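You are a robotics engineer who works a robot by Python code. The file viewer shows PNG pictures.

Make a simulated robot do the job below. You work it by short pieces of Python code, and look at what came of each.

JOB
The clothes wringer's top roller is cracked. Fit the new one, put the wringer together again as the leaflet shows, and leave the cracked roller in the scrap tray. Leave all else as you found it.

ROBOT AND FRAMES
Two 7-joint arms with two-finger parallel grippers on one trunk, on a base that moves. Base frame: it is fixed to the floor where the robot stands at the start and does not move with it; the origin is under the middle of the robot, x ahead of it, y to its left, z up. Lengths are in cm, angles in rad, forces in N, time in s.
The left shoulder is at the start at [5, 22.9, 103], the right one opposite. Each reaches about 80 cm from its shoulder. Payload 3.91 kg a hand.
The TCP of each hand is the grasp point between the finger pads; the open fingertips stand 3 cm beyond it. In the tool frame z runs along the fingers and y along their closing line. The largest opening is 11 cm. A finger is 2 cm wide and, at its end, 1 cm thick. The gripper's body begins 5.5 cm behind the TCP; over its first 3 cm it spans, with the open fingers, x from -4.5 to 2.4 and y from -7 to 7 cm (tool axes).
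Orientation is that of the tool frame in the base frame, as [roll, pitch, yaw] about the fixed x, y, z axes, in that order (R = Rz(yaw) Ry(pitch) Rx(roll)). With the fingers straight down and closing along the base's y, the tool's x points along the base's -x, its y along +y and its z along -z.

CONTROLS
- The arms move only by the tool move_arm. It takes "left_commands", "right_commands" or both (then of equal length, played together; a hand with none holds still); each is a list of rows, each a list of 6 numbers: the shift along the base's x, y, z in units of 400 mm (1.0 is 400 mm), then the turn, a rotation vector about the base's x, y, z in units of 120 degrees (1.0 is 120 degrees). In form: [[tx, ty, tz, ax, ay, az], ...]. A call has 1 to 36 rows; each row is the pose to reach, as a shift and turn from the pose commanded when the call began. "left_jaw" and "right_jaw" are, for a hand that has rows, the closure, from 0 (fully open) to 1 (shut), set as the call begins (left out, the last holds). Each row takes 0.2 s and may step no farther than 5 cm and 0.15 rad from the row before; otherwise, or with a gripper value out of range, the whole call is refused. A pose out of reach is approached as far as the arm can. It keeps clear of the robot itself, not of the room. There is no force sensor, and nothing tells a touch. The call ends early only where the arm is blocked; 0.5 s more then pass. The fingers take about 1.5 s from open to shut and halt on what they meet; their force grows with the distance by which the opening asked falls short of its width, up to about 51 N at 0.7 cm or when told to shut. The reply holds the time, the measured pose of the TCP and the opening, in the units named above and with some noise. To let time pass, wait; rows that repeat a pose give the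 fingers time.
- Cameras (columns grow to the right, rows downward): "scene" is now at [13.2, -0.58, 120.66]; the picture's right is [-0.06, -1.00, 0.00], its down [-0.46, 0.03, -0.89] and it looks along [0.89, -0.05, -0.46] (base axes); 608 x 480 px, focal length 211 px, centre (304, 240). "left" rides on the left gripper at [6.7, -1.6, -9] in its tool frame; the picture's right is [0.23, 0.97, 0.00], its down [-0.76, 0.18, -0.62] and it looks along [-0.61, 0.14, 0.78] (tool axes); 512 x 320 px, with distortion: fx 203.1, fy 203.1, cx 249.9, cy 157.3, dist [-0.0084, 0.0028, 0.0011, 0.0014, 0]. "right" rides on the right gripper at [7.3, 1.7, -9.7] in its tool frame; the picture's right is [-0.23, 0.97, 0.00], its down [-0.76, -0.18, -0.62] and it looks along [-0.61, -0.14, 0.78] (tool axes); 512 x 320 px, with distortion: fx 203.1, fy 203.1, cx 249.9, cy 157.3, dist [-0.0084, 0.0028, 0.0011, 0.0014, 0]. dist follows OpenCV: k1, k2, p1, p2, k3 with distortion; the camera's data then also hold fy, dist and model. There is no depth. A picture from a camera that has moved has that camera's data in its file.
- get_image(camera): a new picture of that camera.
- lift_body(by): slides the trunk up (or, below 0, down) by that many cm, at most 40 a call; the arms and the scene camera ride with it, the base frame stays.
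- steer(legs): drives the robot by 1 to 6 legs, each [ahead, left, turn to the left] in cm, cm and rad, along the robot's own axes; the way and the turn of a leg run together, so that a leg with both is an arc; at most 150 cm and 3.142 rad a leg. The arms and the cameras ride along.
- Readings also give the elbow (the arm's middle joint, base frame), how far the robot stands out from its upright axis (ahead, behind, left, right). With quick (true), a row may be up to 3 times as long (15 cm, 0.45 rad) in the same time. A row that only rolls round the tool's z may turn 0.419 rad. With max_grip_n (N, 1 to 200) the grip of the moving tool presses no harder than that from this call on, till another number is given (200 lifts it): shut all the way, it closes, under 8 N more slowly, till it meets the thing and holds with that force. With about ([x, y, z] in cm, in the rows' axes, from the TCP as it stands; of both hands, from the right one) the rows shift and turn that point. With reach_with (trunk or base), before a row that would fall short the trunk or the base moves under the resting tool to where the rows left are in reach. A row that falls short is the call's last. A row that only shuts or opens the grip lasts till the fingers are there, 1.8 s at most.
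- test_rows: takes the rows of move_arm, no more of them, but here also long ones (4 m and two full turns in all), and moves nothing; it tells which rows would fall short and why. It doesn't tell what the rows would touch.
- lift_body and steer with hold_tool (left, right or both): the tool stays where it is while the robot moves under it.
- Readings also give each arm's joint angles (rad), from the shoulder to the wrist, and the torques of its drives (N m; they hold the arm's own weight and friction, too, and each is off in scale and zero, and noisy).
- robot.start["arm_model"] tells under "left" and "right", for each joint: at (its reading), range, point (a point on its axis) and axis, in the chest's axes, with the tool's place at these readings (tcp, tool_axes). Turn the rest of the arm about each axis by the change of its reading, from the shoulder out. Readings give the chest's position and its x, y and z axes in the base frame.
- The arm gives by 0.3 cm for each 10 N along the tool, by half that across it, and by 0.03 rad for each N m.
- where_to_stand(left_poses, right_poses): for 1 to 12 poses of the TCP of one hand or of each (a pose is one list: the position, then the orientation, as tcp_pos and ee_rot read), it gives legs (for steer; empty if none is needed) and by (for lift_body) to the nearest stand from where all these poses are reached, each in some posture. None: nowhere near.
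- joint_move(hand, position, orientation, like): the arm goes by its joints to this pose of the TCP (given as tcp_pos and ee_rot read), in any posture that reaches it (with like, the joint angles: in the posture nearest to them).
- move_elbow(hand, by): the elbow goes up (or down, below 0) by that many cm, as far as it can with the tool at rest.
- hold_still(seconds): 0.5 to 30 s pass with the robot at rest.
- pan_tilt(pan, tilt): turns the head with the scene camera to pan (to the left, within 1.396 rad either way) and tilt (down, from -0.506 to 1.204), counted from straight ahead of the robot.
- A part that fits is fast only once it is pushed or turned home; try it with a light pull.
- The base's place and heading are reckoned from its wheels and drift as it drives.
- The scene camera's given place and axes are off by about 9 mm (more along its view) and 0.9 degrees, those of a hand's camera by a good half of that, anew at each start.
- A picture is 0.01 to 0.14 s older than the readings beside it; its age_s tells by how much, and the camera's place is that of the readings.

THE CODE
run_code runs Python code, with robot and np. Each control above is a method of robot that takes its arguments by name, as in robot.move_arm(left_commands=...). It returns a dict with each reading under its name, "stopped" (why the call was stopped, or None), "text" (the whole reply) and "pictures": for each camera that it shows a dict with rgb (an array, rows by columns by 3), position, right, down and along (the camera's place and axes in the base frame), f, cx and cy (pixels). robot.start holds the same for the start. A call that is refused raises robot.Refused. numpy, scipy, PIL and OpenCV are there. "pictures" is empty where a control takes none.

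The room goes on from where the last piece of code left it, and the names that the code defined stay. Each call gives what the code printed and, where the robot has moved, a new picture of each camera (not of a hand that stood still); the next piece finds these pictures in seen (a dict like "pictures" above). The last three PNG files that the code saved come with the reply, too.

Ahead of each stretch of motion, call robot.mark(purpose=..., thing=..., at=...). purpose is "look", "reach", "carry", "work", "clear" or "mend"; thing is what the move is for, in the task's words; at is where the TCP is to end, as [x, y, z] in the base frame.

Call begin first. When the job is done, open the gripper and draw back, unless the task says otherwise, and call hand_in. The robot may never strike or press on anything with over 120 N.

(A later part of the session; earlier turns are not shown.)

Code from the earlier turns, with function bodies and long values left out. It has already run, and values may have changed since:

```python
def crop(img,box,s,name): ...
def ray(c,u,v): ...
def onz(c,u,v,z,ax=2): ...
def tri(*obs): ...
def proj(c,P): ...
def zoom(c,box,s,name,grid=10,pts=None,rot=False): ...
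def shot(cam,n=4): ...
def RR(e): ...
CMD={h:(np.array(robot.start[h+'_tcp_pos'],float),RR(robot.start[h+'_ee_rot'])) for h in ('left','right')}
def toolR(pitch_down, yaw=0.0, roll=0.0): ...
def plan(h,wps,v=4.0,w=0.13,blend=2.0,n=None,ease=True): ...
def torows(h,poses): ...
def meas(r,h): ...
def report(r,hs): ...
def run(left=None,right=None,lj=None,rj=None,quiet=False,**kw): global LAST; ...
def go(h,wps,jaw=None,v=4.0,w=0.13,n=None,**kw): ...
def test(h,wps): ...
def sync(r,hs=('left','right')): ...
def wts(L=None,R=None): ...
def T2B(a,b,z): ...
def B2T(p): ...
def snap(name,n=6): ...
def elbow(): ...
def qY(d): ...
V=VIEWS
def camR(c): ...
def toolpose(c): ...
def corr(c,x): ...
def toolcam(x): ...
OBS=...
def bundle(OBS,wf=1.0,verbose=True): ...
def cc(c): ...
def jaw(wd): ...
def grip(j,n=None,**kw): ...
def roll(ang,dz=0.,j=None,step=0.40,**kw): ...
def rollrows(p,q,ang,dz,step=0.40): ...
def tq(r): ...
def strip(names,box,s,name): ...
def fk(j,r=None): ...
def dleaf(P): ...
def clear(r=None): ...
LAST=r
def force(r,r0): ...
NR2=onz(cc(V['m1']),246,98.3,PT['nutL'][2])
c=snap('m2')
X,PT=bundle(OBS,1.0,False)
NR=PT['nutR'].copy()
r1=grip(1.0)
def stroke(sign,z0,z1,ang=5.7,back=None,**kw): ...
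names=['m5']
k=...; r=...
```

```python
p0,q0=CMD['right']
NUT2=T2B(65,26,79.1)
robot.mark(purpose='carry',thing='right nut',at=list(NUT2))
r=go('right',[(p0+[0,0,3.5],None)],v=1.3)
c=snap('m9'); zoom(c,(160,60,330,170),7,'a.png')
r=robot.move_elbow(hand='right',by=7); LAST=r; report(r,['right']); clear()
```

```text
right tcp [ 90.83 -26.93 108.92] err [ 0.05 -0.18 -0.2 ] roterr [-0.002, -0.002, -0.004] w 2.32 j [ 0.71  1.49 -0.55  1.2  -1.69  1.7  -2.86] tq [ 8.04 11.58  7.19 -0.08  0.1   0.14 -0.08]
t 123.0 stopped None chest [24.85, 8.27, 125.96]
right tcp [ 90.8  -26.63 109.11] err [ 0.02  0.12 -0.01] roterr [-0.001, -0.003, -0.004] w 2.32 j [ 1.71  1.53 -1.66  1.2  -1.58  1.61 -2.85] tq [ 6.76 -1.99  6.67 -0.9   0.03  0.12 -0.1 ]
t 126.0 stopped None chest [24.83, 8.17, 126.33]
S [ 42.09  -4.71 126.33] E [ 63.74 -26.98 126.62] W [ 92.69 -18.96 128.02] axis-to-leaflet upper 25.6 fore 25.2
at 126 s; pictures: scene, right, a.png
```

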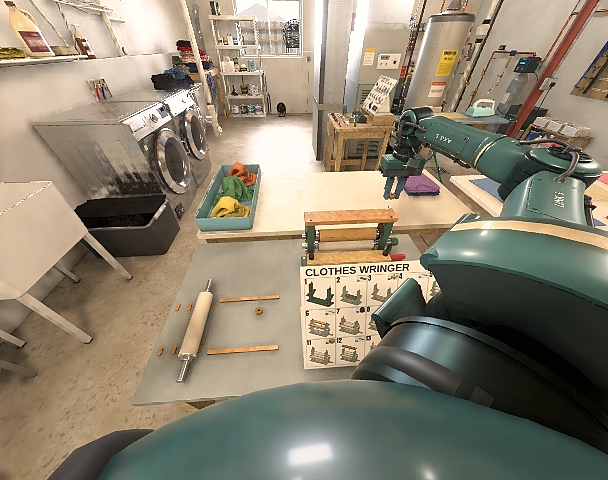

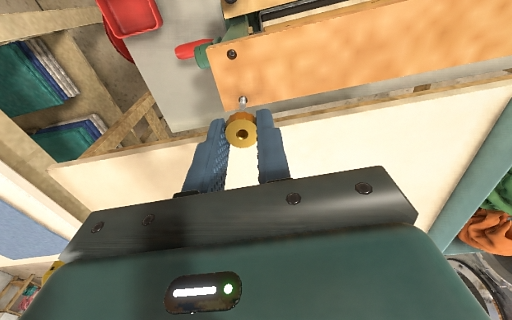

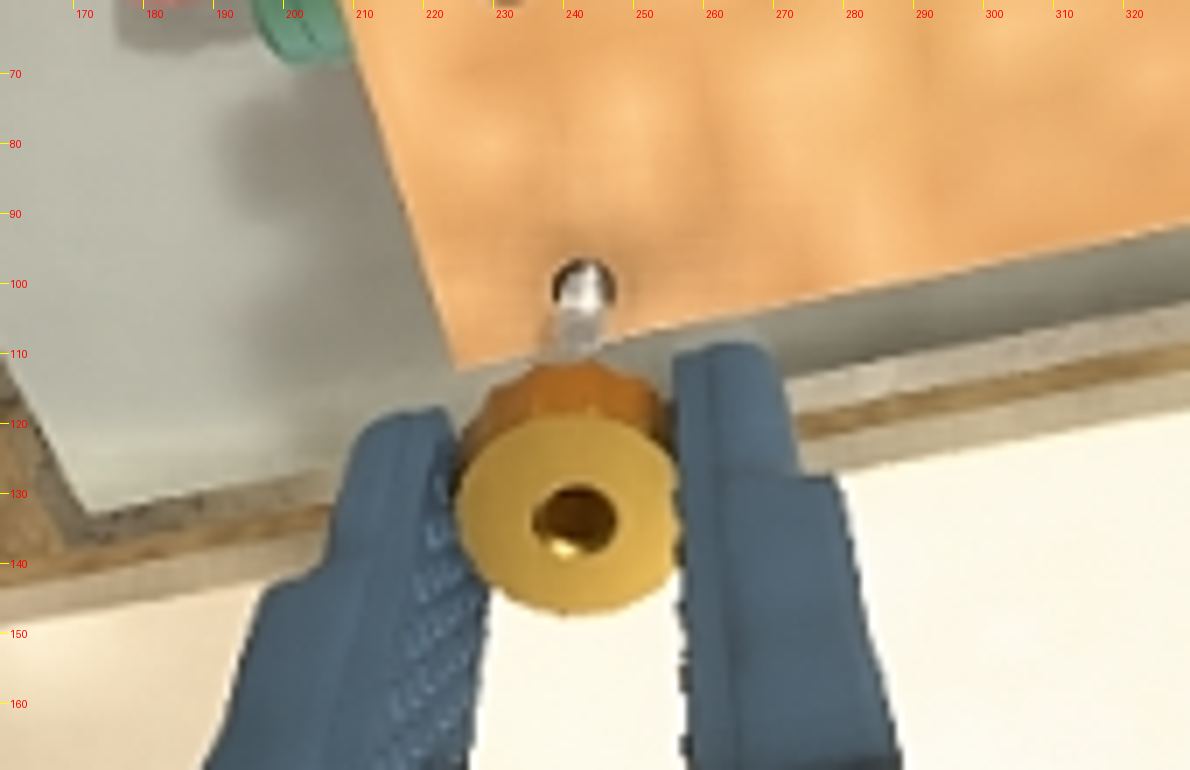

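```python
NUT2=T2B(65.3,27,79.15)
robot.mark(purpose='carry',thing='right nut',at=list(NUT2))
r=go('right',[(T2B(87,5,110),qY(-0.5)),(T2B(73,24,106),qY(-1.2)),(T2B(65.3,27,96),qY(-1.57))],w=0.14); clear()
snap('t5')
```

```text
right tcp [67.08 21.28 96.09] err [-0.28 -0.08  0.09] roterr [-0.002, -0.0, 0.0] w 2.32 j [ 1.41  0.61 -1.74  1.81 -1.76  1.35  0.33] tq [13.82  0.67  7.76  0.38  0.22 -0.04 -0.12]
t 129.9 stopped None chest [24.95, 8.18, 126.42]
S [ 42.21  -4.69 126.42] E [ 72.74  -1.21 121.93] W [ 65.13  27.03 114.96] axis-to-leaflet upper 20.7 fore 16.8
at 130 s; pictures: scene, right
```

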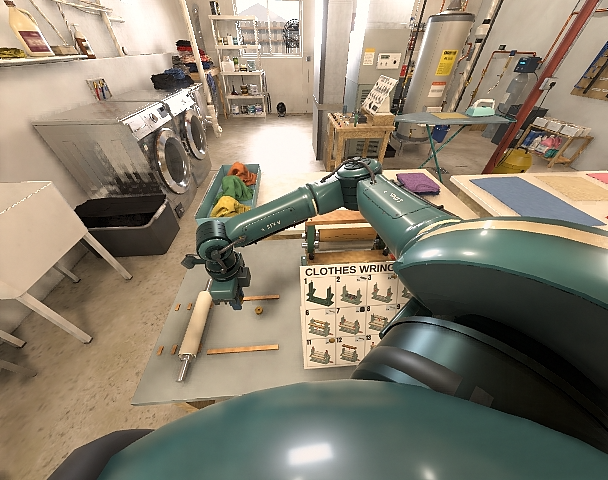

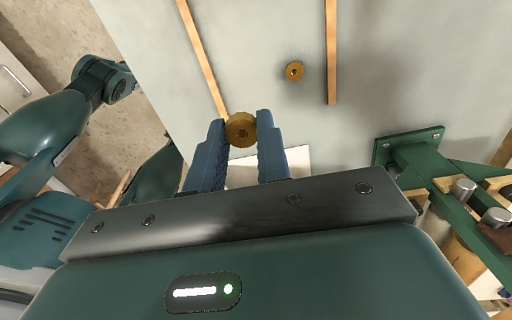

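```python
r=robot.move_elbow(hand='right',by=13); LAST=r; report(r,['right']); clear()
r0=go('right',[(NUT2+[0,0,1.0],None)],v=3.5); clear()
r=go('right',[(NUT2,None)],v=0.6); print('F',force(r,r0))
c=snap('t6'); zoom(c,(160,60,330,170),7,'a.png')
```

```text
right tcp [67.08 21.26 96.07] err [-0.28 -0.1   0.07] roterr [-0.002, 0.001, 0.0] w 2.32 j [ 1.9   0.37 -2.39  1.81 -1.37  0.85  0.33] tq [13.99  0.31  6.21 -1.85  0.03  0.15 -0.08]
t 131.4 stopped None chest [24.96, 8.16, 126.37]
S [ 42.22  -4.71 126.36] E [ 70.61   4.87 134.55] W [ 65.15  27.03 114.97] axis-to-leaflet upper 31.2 fore 20.9
right tcp [67.62 21.16 80.15] err [ 0.26 -0.2   0.  ] roterr [-0.003, -0.001, 0.002] w 2.32 j [ 1.35  0.38 -2.19  1.46 -1.75  0.86  0.31] tq [15.03  0.26  5.74  0.22  0.05 -0.06 -0.01]
t 133.1 stopped None chest [24.79, 8.19, 126.71]
S [ 42.05  -4.7  126.71] E [ 70.51   5.06 119.01] W [65.43 27.02 99.11] axis-to-leaflet upper 17.5 fore 9.0
right tcp [67.37 21.3  79.29] err [ 0.01 -0.06  0.14] roterr [-0.003, -0.001, 0.002] w 2.32 j [ 1.32  0.36 -2.2   1.44 -1.76  0.85  0.31] tq [13.54 -0.58  5.64 -0.41  0.05 -0.13 -0.04]
t 134.0 stopped None chest [24.78, 8.19, 126.72]
F [-0.49 -2.98  6.23]
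at 134 s; pictures: scene, right, a.png
```

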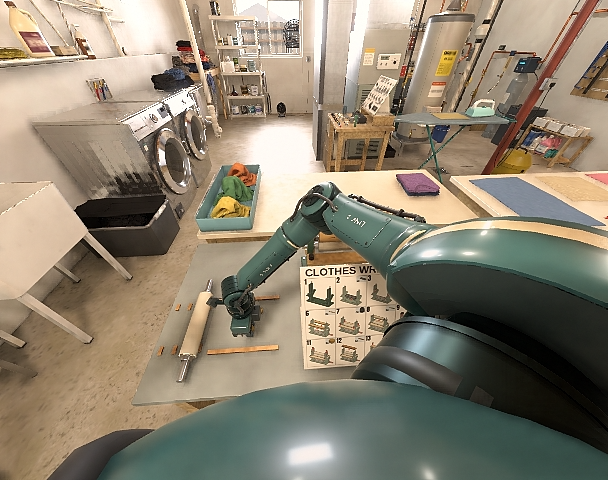

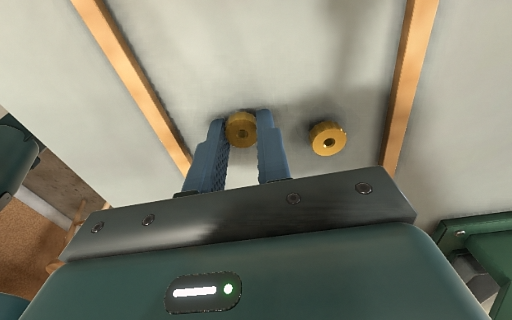

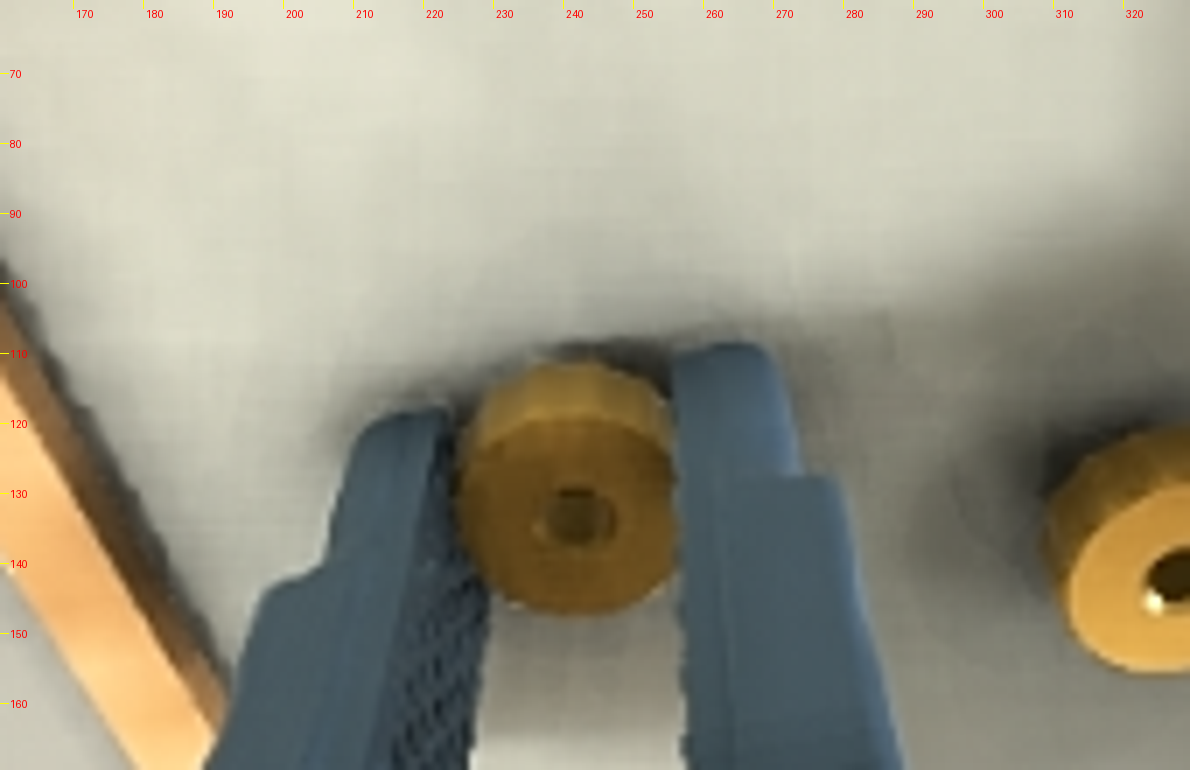

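```python
WY=-0.0596; WC=np.array([89.57,-13.7,0])
def W2B(a,b,z): return WC+np.array([a*np.cos(WY)-b*np.sin(WY),a*np.sin(WY)+b*np.cos(WY),z])
def B2W(p):
    d=np.array(p)-WC; return np.array([d[0]*np.cos(WY)+d[1]*np.sin(WY),-d[0]*np.sin(WY)+d[1]*np.cos(WY),d[2]])
def qW(d,pitch=90): return toolR(pitch,WY+d)
H=np.pi/2
robot.mark(purpose='clear',thing='right nut',at=list(NUT2+[0,0,6]))
r=grip(jaw(4.0),quiet=True)
r=go('right',[(NUT2+[0,0,6],None)],quiet=True); c=snap('t7'); zoom(c,(160,60,330,170),7,'a.png')
robot.mark(purpose='reach',thing='top bar',at=list(W2B(0,0,103.05)))
r=go('right',[(T2B(69,26,102),None),(T2B(81,13,110),None),(W2B(0,0,110),qW(-H))],jaw=jaw(8.2)); clear()
c=snap('b1')
zoom(c,(100,0,440,190),4.5,'b.png',pts=proj(cc(c),[W2B(a,b,101.55) for a in (-2.83,2.83) for b in (-5,0,5)]))
```

```text
right tcp [ 89.63 -13.76 110.13] err [ 0.06 -0.06  0.13] roterr [0.005, 0.002, -0.001] w 8.18 j [ 2.08  1.37 -2.09  1.44 -1.47  1.56 -0.9 ] tq [ 8.94 -5.9   7.65 -0.75  0.1  -0.01 -0.03]
t 139.1 stopped None chest [24.78, 8.1, 126.38]
S [ 42.05  -4.78 126.38] E [ 66.29 -23.98 129.26] W [ 90.53  -6.19 129.06] axis-to-leaflet upper 27.8 fore 27.6
at 139 s; pictures: scene, right, a.png, b.png
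```

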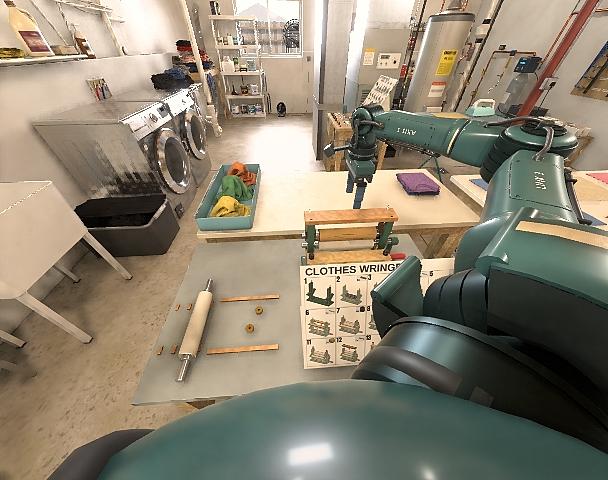

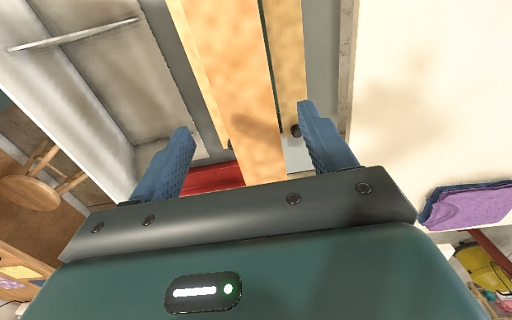

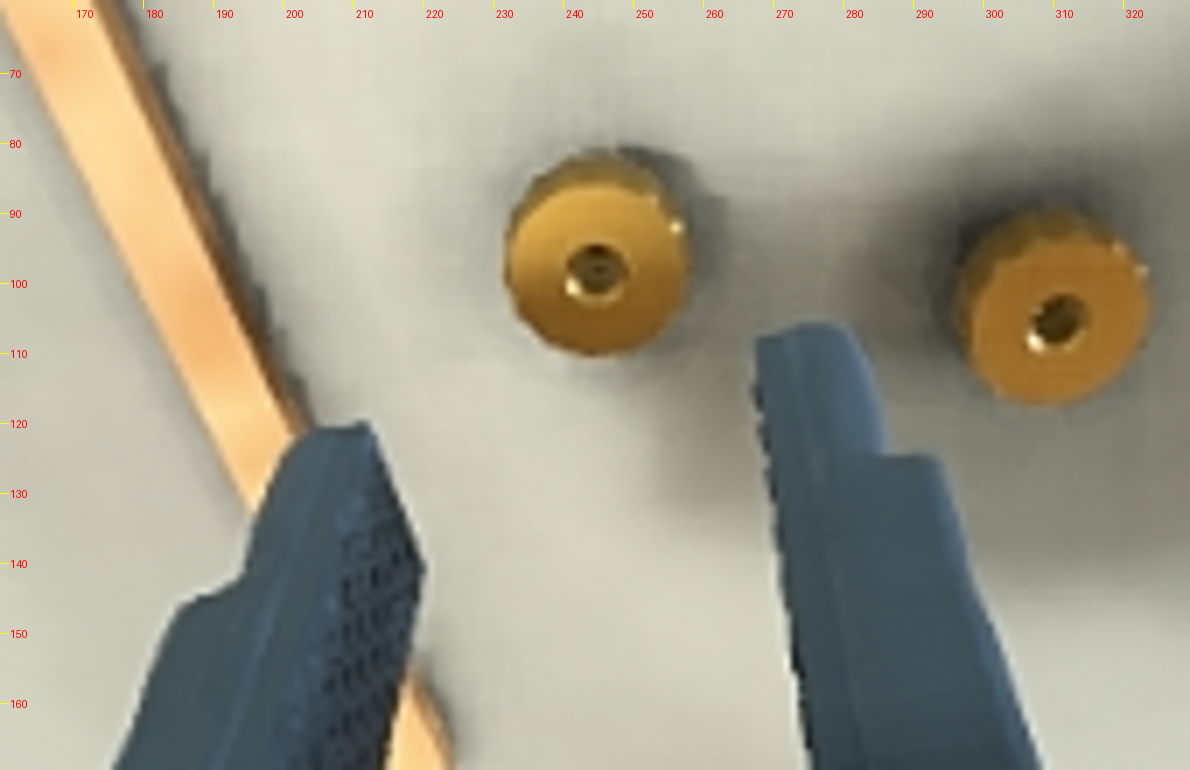

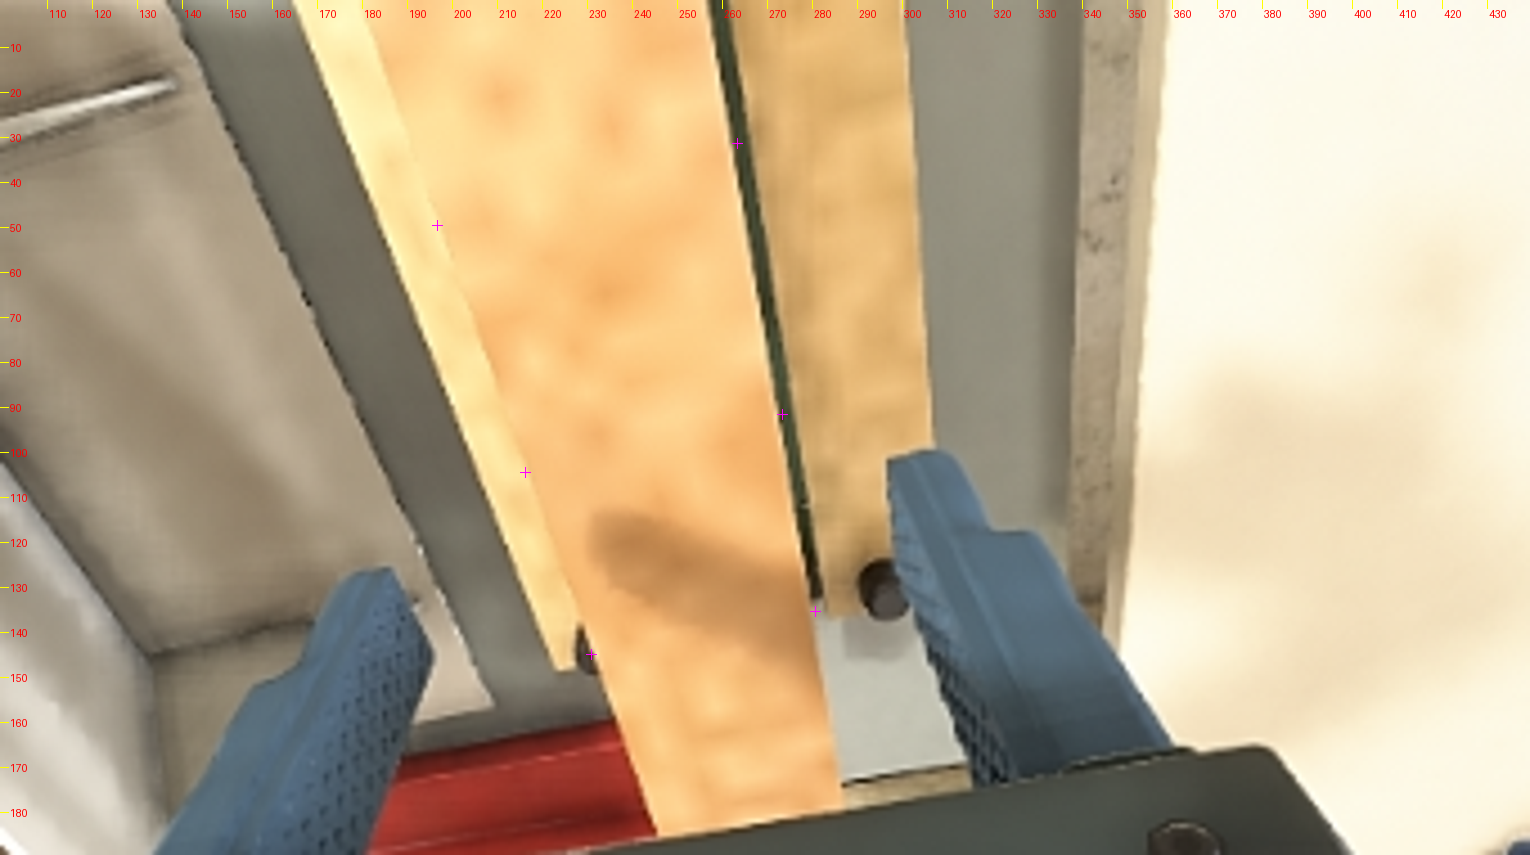

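```python
BARP=W2B(0,0,103.05)
r=go('right',[(BARP,None)],v=2.5); snap('b2'); S5=shot('scene')
r1=grip(1.0); c=snap('b3'); zoom(c,(100,0,440,190),4.5,'a.png')
robot.mark(purpose='carry',thing='top bar',at=list(T2B(68,35,79.3)))
r=go('right',[(BARP+[0,0,0.8],None)],v=0.5); F=force(r,r1); print(F)
if F[2]>-12:
    r=go('right',[(BARP+[0,0,4.5],None)],v=1.3); print(force(r,r1))
c=snap('b4'); zoom(c,(100,0,440,190),4.5,'b.png')
S6=shot('scene'); zoom(S6,(285,180,425,275),11,'c.png')
```

```text
right tcp [ 89.43 -13.87 103.02] err [-0.14 -0.17 -0.03] roterr [0.002, 0.004, -0.0] w 8.18 j [ 1.92  1.37 -2.13  1.44 -1.47  1.36 -0.9 ] tq [10.01 -3.98  7.44 -1.    0.06  0.03 -0.03]
t 140.3 stopped None chest [24.78, 8.1, 126.38]
right tcp [ 89.43 -13.87 103.06] err [-0.14 -0.17  0.01] roterr [0.002, 0.004, -0.0] w 5.52 j [ 1.92  1.37 -2.13  1.44 -1.47  1.36 -0.9 ] tq [ 9.4  -5.18  7.3  -1.43  0.24  0.22 -0.11]
t 141.5 stopped None chest [24.77, 8.1, 126.38]
right tcp [ 89.67 -13.67 103.67] err [ 0.1   0.03 -0.18] roterr [0.002, 0.004, -0.0] w 5.52 j [ 1.93  1.37 -2.12  1.44 -1.47  1.38 -0.9 ] tq [10.67 -4.49  8.12 -1.34  0.08  0.03 -0.11]
t 142.4 stopped None chest [24.79, 8.09, 126.37]
[ 1.14  1.46 -4.09]
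right tcp [ 89.59 -13.8  107.63] err [ 0.02 -0.1   0.08] roterr [0.002, 0.004, -0.0] w 5.52 j [ 1.99  1.38 -2.06  1.44 -1.48  1.5  -0.89] tq [10.28 -5.99  8.29 -1.44  0.18  0.07 -0.07]
t 143.6 stopped None chest [24.79, 8.09, 126.38]
[-1.07 -1.03 -1.88]
at 144 s; pictures: scene, right, a.png, b.png, c.png
```

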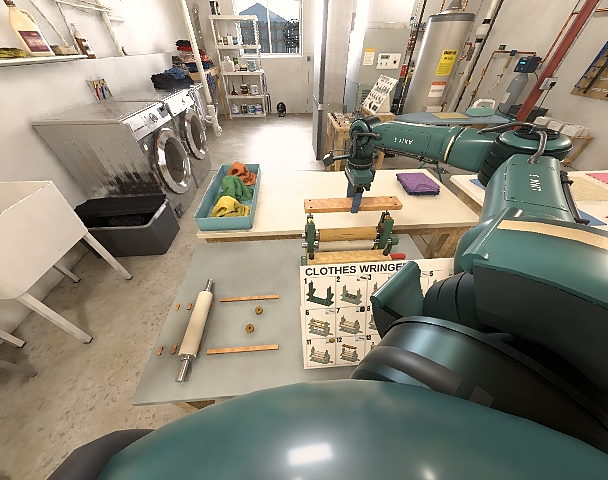

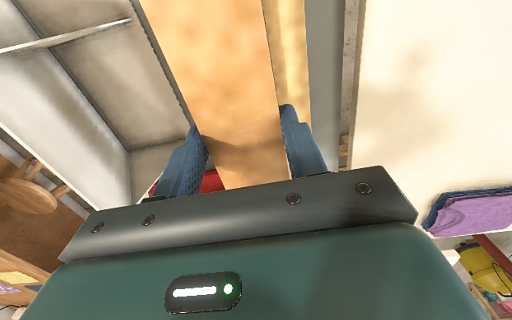

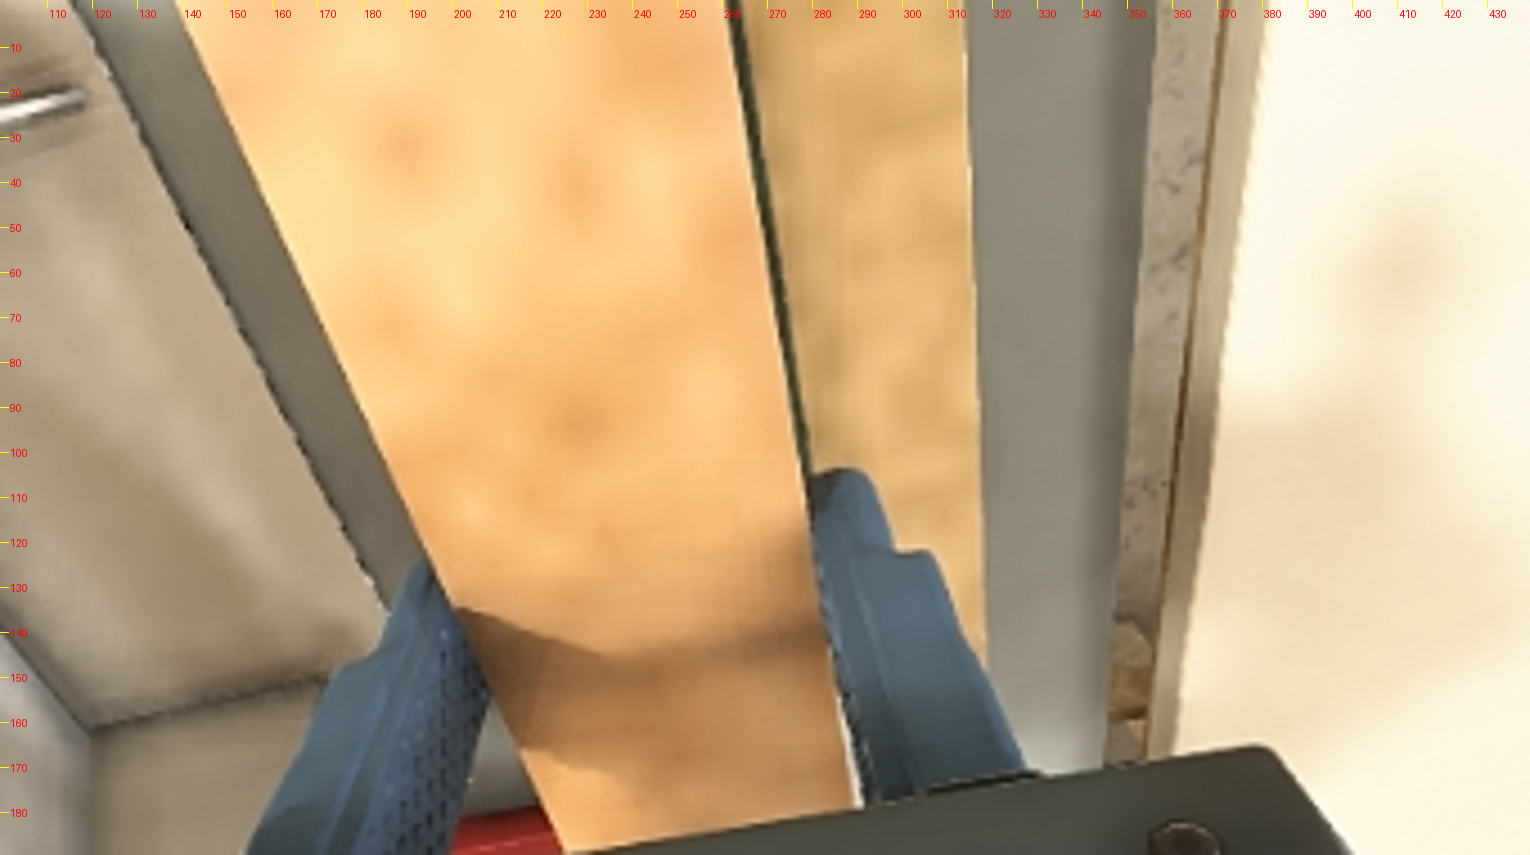

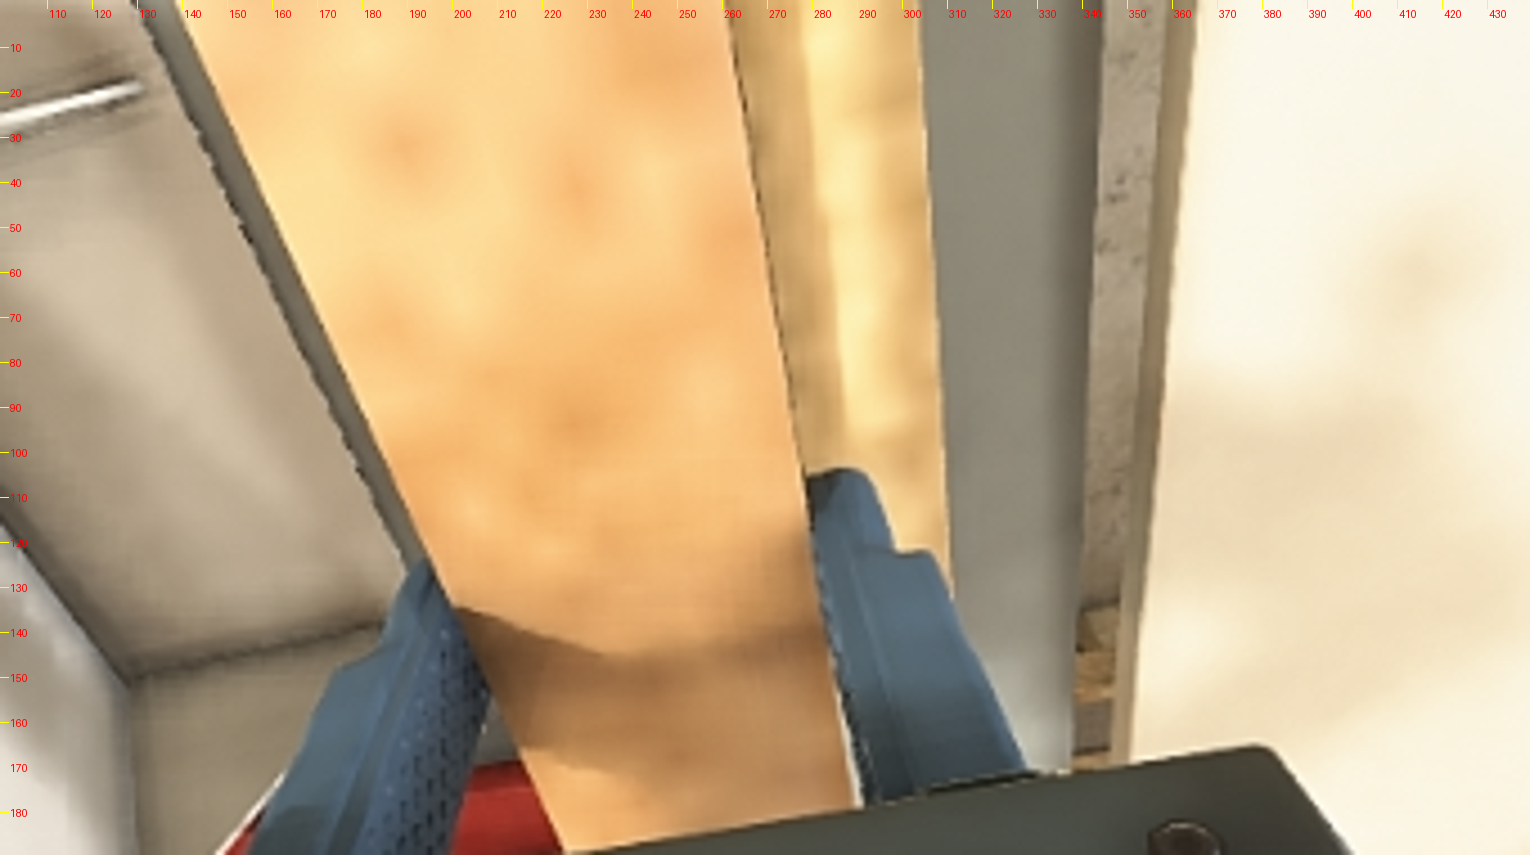

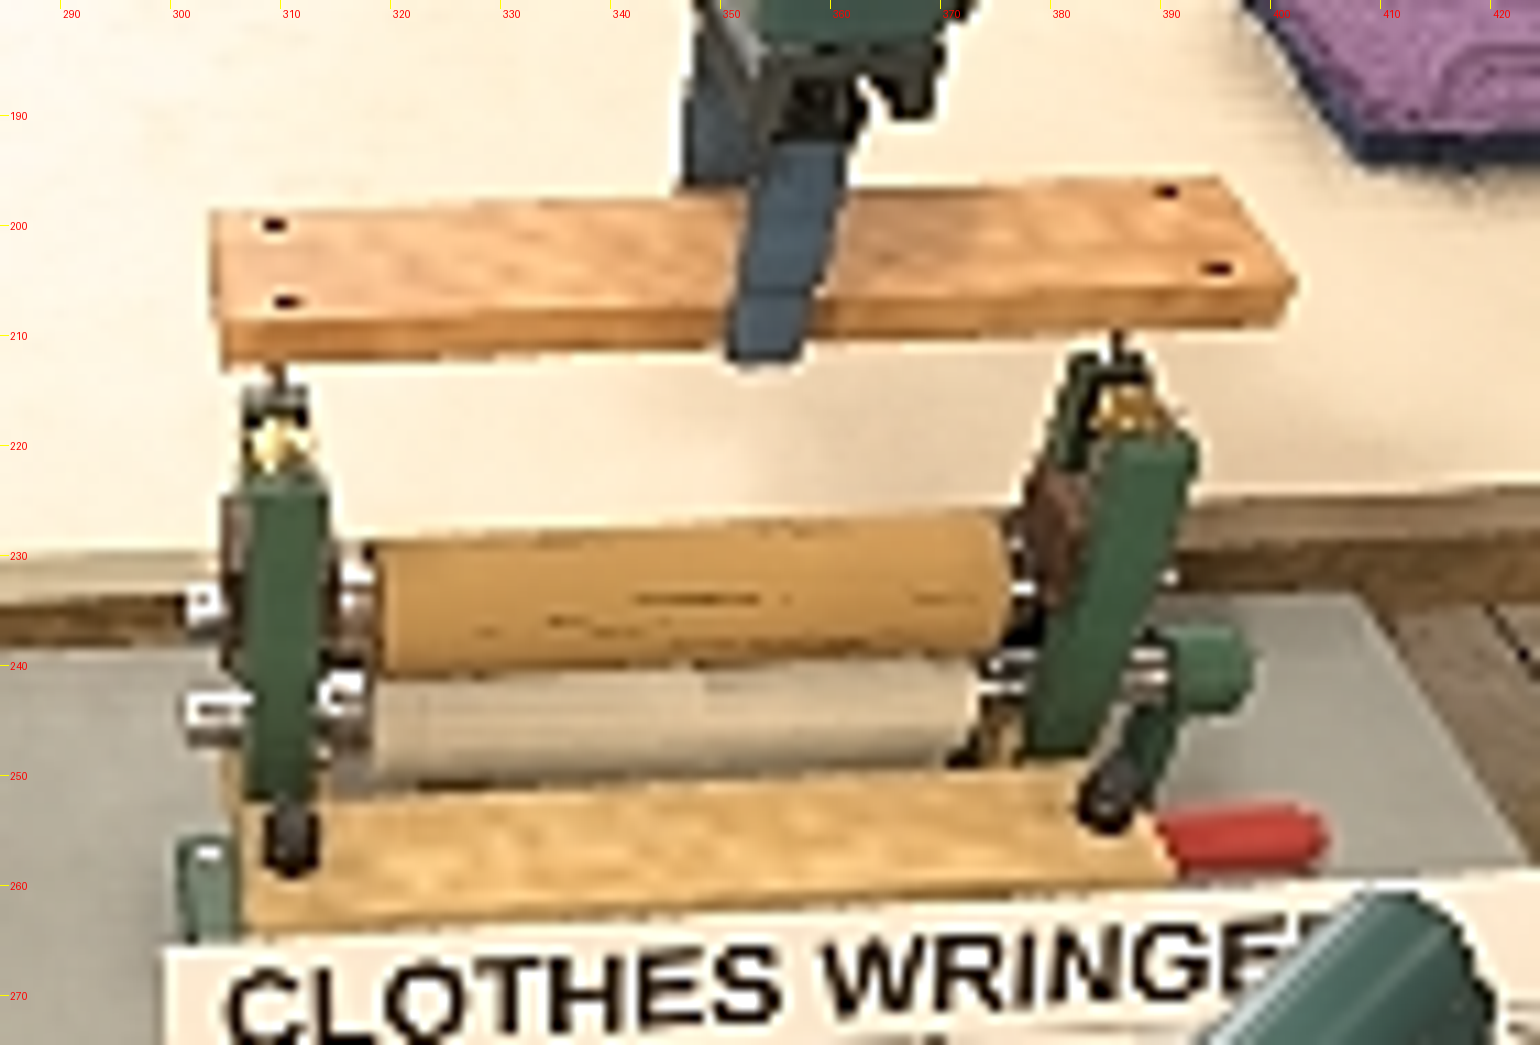

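```python
print('strip2L',B2T(tri((cc(V['n3']),184.3,167.8),(cc(V['n4']),386.5,121.5))[0]))
print('roller',[B2T(onz(cc(V['n4']),u,v,78.1)) for u,v in ((391,140),(497,92))])
BART=T2B(68,34.6,79.2); qBT=qY(0)
robot.mark(purpose='carry',thing='top bar',at=list(BART))
r=go('right',[(T2B(85,14,110),qY(-1.1)),(T2B(68,34.6,101),qY(-0.1)),(T2B(68,34.6,88),qBT)]); clear()
c=snap('b5')
```

```text
strip2L [76.38 39.06 76.49]
roller [array([77.39, 43.43, 78.1 ]), array([57.37, 44.28, 78.1 ])]
right tcp [70.6  28.79 87.97] err [-0.09  0.09 -0.03] roterr [-0.001, 0.0, -0.006] w 5.52 j [ 1.42  0.28 -2.02  1.29 -1.59  1.06 -1.42] tq [17.3   0.15  7.03 -0.52  0.08  0.04 -0.02]
t 147.7 stopped None chest [24.77, 8.2, 126.92]
S [ 42.03  -4.69 126.92] E [ 69.67   8.41 121.54] W [ 67.78  34.61 106.91] axis-to-leaflet upper 19.9 fore 16.1
at 148 s; pictures: scene, right
```

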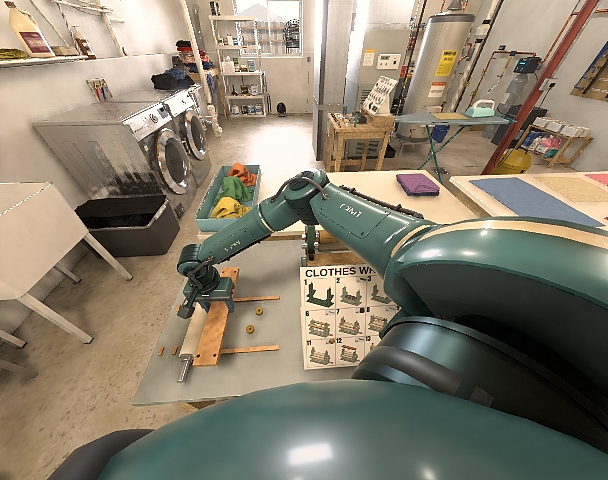

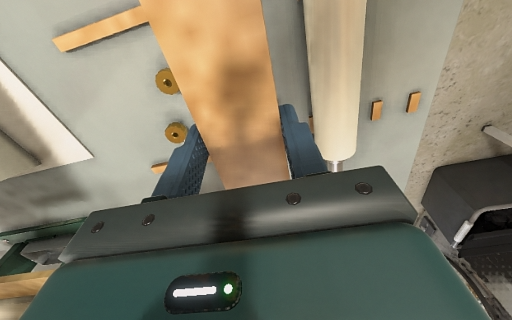

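```python
r0=go('right',[(BART+[0,0,1.1],None)],v=3); clear()
r=go('right',[(BART+[0,0,0.1],None)],v=0.6); print('F',force(r,r0))
c=snap('b6')
```

```text
right tcp [70.76 28.66 80.18] err [ 0.07 -0.04 -0.12] roterr [-0.002, -0.001, -0.006] w 5.52 j [ 1.25  0.19 -2.04  1.06 -1.62  0.96 -1.51] tq [17.12 -0.04  5.81 -0.33  0.09  0.01 -0.03]
t 148.9 stopped None chest [24.78, 8.19, 126.92]
S [ 42.04  -4.7  126.92] E [ 67.35   9.89 116.36] W [67.91 34.53 99.14] axis-to-leaflet upper 14.9 fore 11.5
right tcp [70.85 28.51 79.84] err [ 0.16 -0.19  0.54] roterr [-0.004, 0.0, -0.005] w 5.52 j [ 1.24  0.18 -2.04  1.04 -1.61  0.96 -1.53] tq [12.06 -1.13  4.47 -1.42 -0.08 -0.74 -0.05]
t 149.9 stopped None chest [24.73, 8.11, 127.1]
F [-2.37 -6.79 16.94]
at 150 s; pictures: scene, right
```

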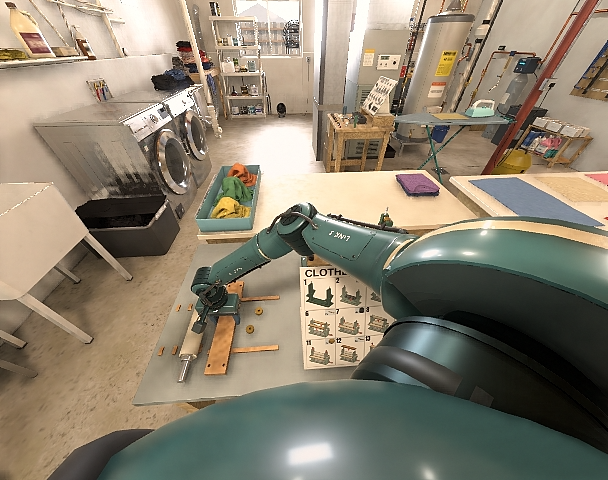

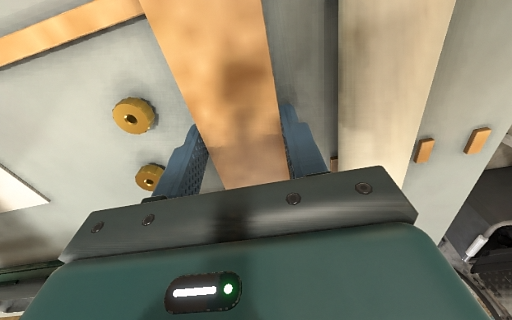

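```python
BART=T2B(68,34.6,79.8)
r=go('right',[(BART-[0,0,0.03],None)],quiet=True); snap('b7')
robot.mark(purpose='clear',thing='top bar',at=list(BART+[0,0,8]))
r=grip(jaw(7.2),quiet=True); snap('b8')
r=go('right',[(BART+[0,0,7],None)],quiet=True); snap('b9')
robot.mark(purpose='reach',thing='left spring cap',at=list(W2B(0,13,102)))
r=go('right',[(T2B(72,33,100),None),(W2B(0,23,104),qW(0))]); clear()
c=snap('s1',10); zoom(c,(20,20,260,190),6.4,'a.png')
```

```text
right tcp [ 90.91   9.07 104.02] err [-0.03 -0.19  0.02] roterr [-0.002, -0.001, -0.002] w 7.23 j [ 1.69  0.81 -1.92  1.21 -1.4   1.35 -2.13] tq [16.03 -1.58  6.57 -1.24  0.08  0.04 -0.04]
t 154.9 stopped None chest [24.75, 8.28, 127.14]
S [ 42.    -4.61 127.14] E [ 72.89  -7.25 129.08] W [ 89.63  16.96 122.96] axis-to-leaflet upper 27.2 fore 27.1
at 155 s; pictures: scene, right, a.png
```

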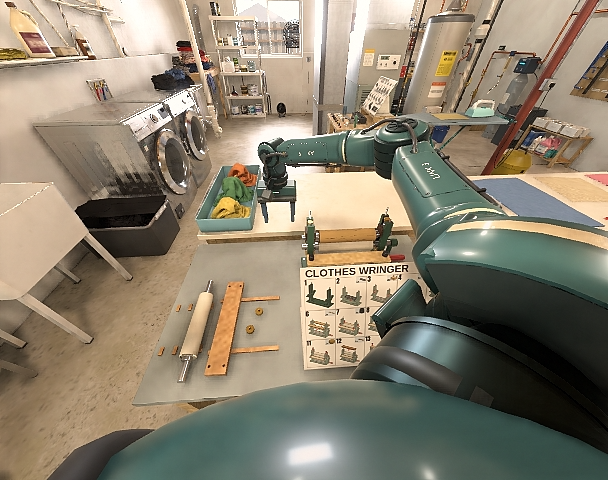

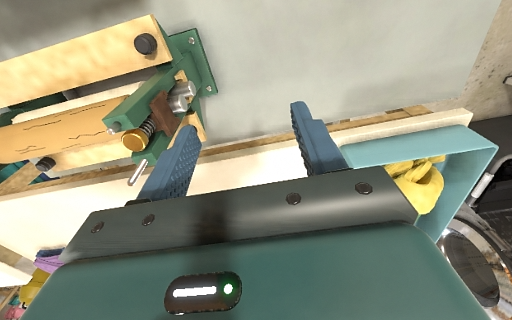

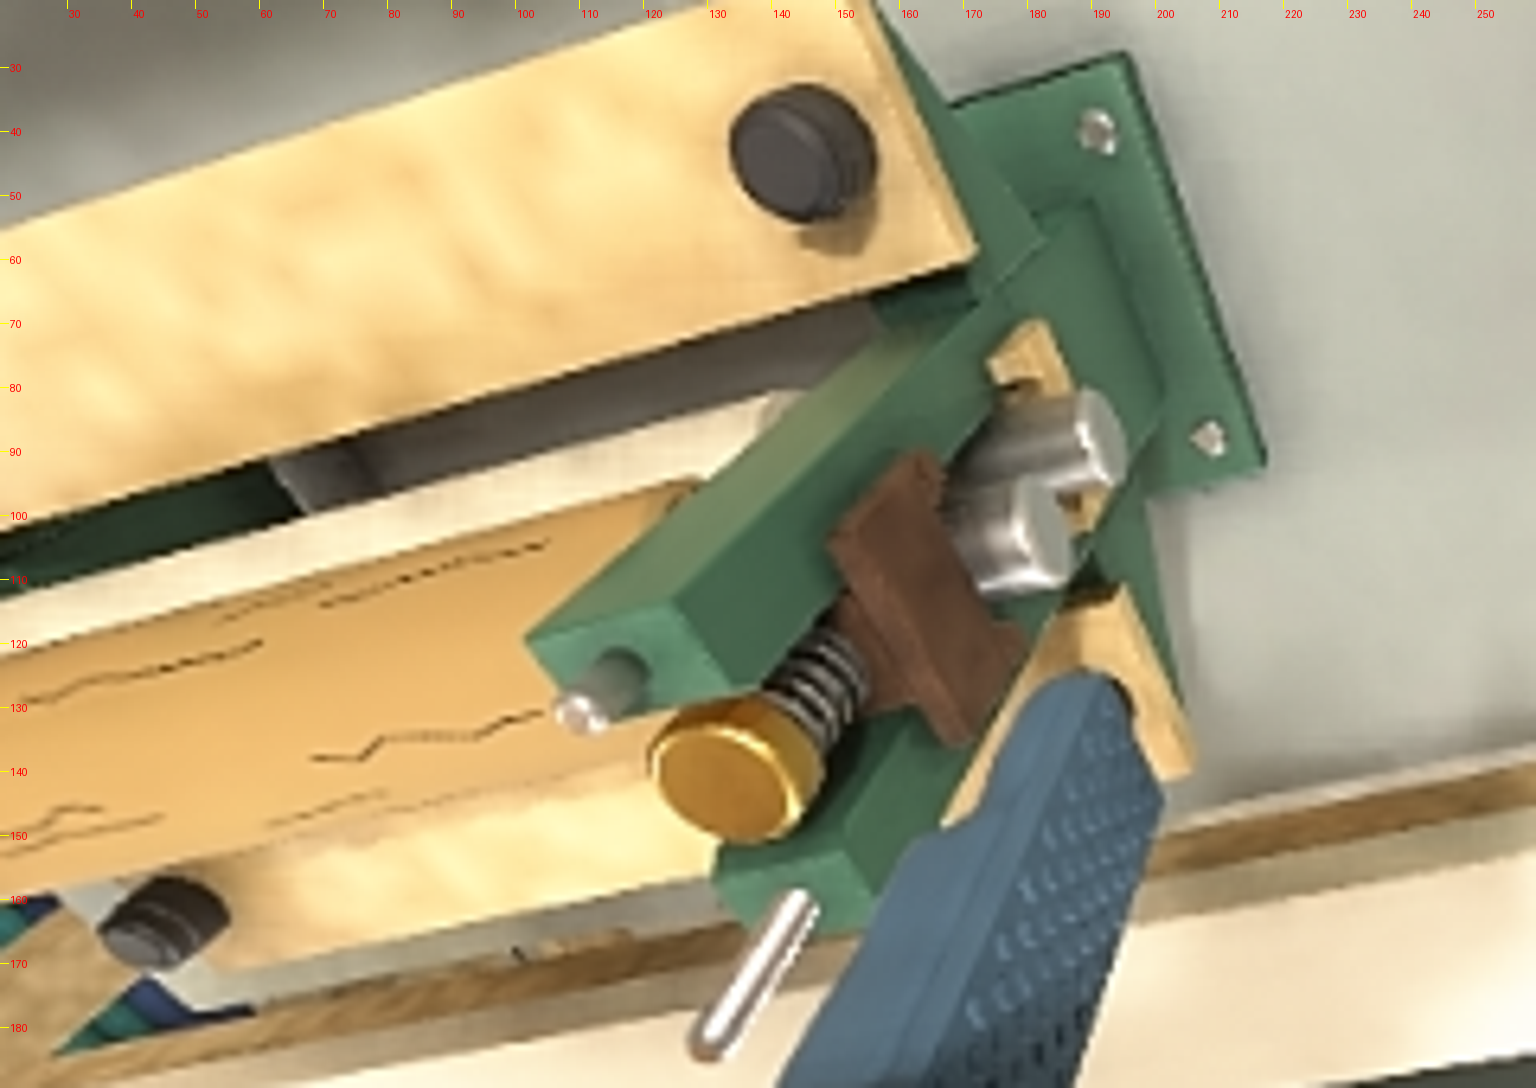

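```python
def onW(c,u,v,val,ax):
    o,d=ray(cc(c) if 'tcp' in c else c,u,v); ow=B2W(o); dw=B2W(o+d)-ow; return ow+dw*(val-ow[ax])/dw[ax]
def triW(*obs):
    P,e=tri(*[(cc(V[k]),u,v) for k,u,v in obs]); return B2W(P),e
c=V['s1']
print('stud top',triW(('s1',130,182.5),('t1',487,275.5),('n6',241.5,132.3)))
print('dowel top',onW(c,110.3,131,13,1), 'stud base',onW(c,145,160.5,13,1))
for n,uv in dict(pFi=(101.5,119),pFo=(124.3,113),pFo2=(134,127.5),pRi=(130.5,156),pRo=(150.5,152.3),cap=(133,141.5)).items(): print(n,onW(c,*uv,99.95,2))
print('blk outer rear top',triW(('s1',171,135.5),('t1',440,208.5)))
print('blk outer rear bottom',triW(('s1',179.5,118),('t1',422,185.5)))
print('top axle end',triW(('s1',183.3,103),('t1',405.5,181)))
print('low axle end',triW(('s1',191,87.5),('t1',386,157.3)))
zoom(c,(130,80,200,150),18,'a.png',grid=5)
zoom(V['t5'],(420,150,512,290),10,'b.png')
```

```text
stud top (array([  2.  ,  12.98, 102.76]), array([0.07, 0.05, 0.11]))
dowel top [ -2.    13.   100.96] stud base [ 2.04 13.   99.79]
pFi [-2.72 12.11 99.95]
pFo [-2.75 14.19 99.95]
pFo2 [-1.42 14.18 99.95]
pRi [ 1.15 12.14 99.95]
pRo [ 1.19 14.14 99.95]
cap [-0.21 13.29 99.95]
blk outer rear top (array([ 1.71, 14.71, 96.55]), array([0.06, 0.06]))
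blk outer rear bottom (array([ 1.57, 14.94, 93.37]), array([0.1, 0.1]))
top axle end (array([-0.08, 15.91, 93.02]), array([0.09, 0.09]))
low axle end (array([-0.06, 15.73, 88.3 ]), array([0.01, 0.01]))
at 155 s; pictures: a.png, b.png
```

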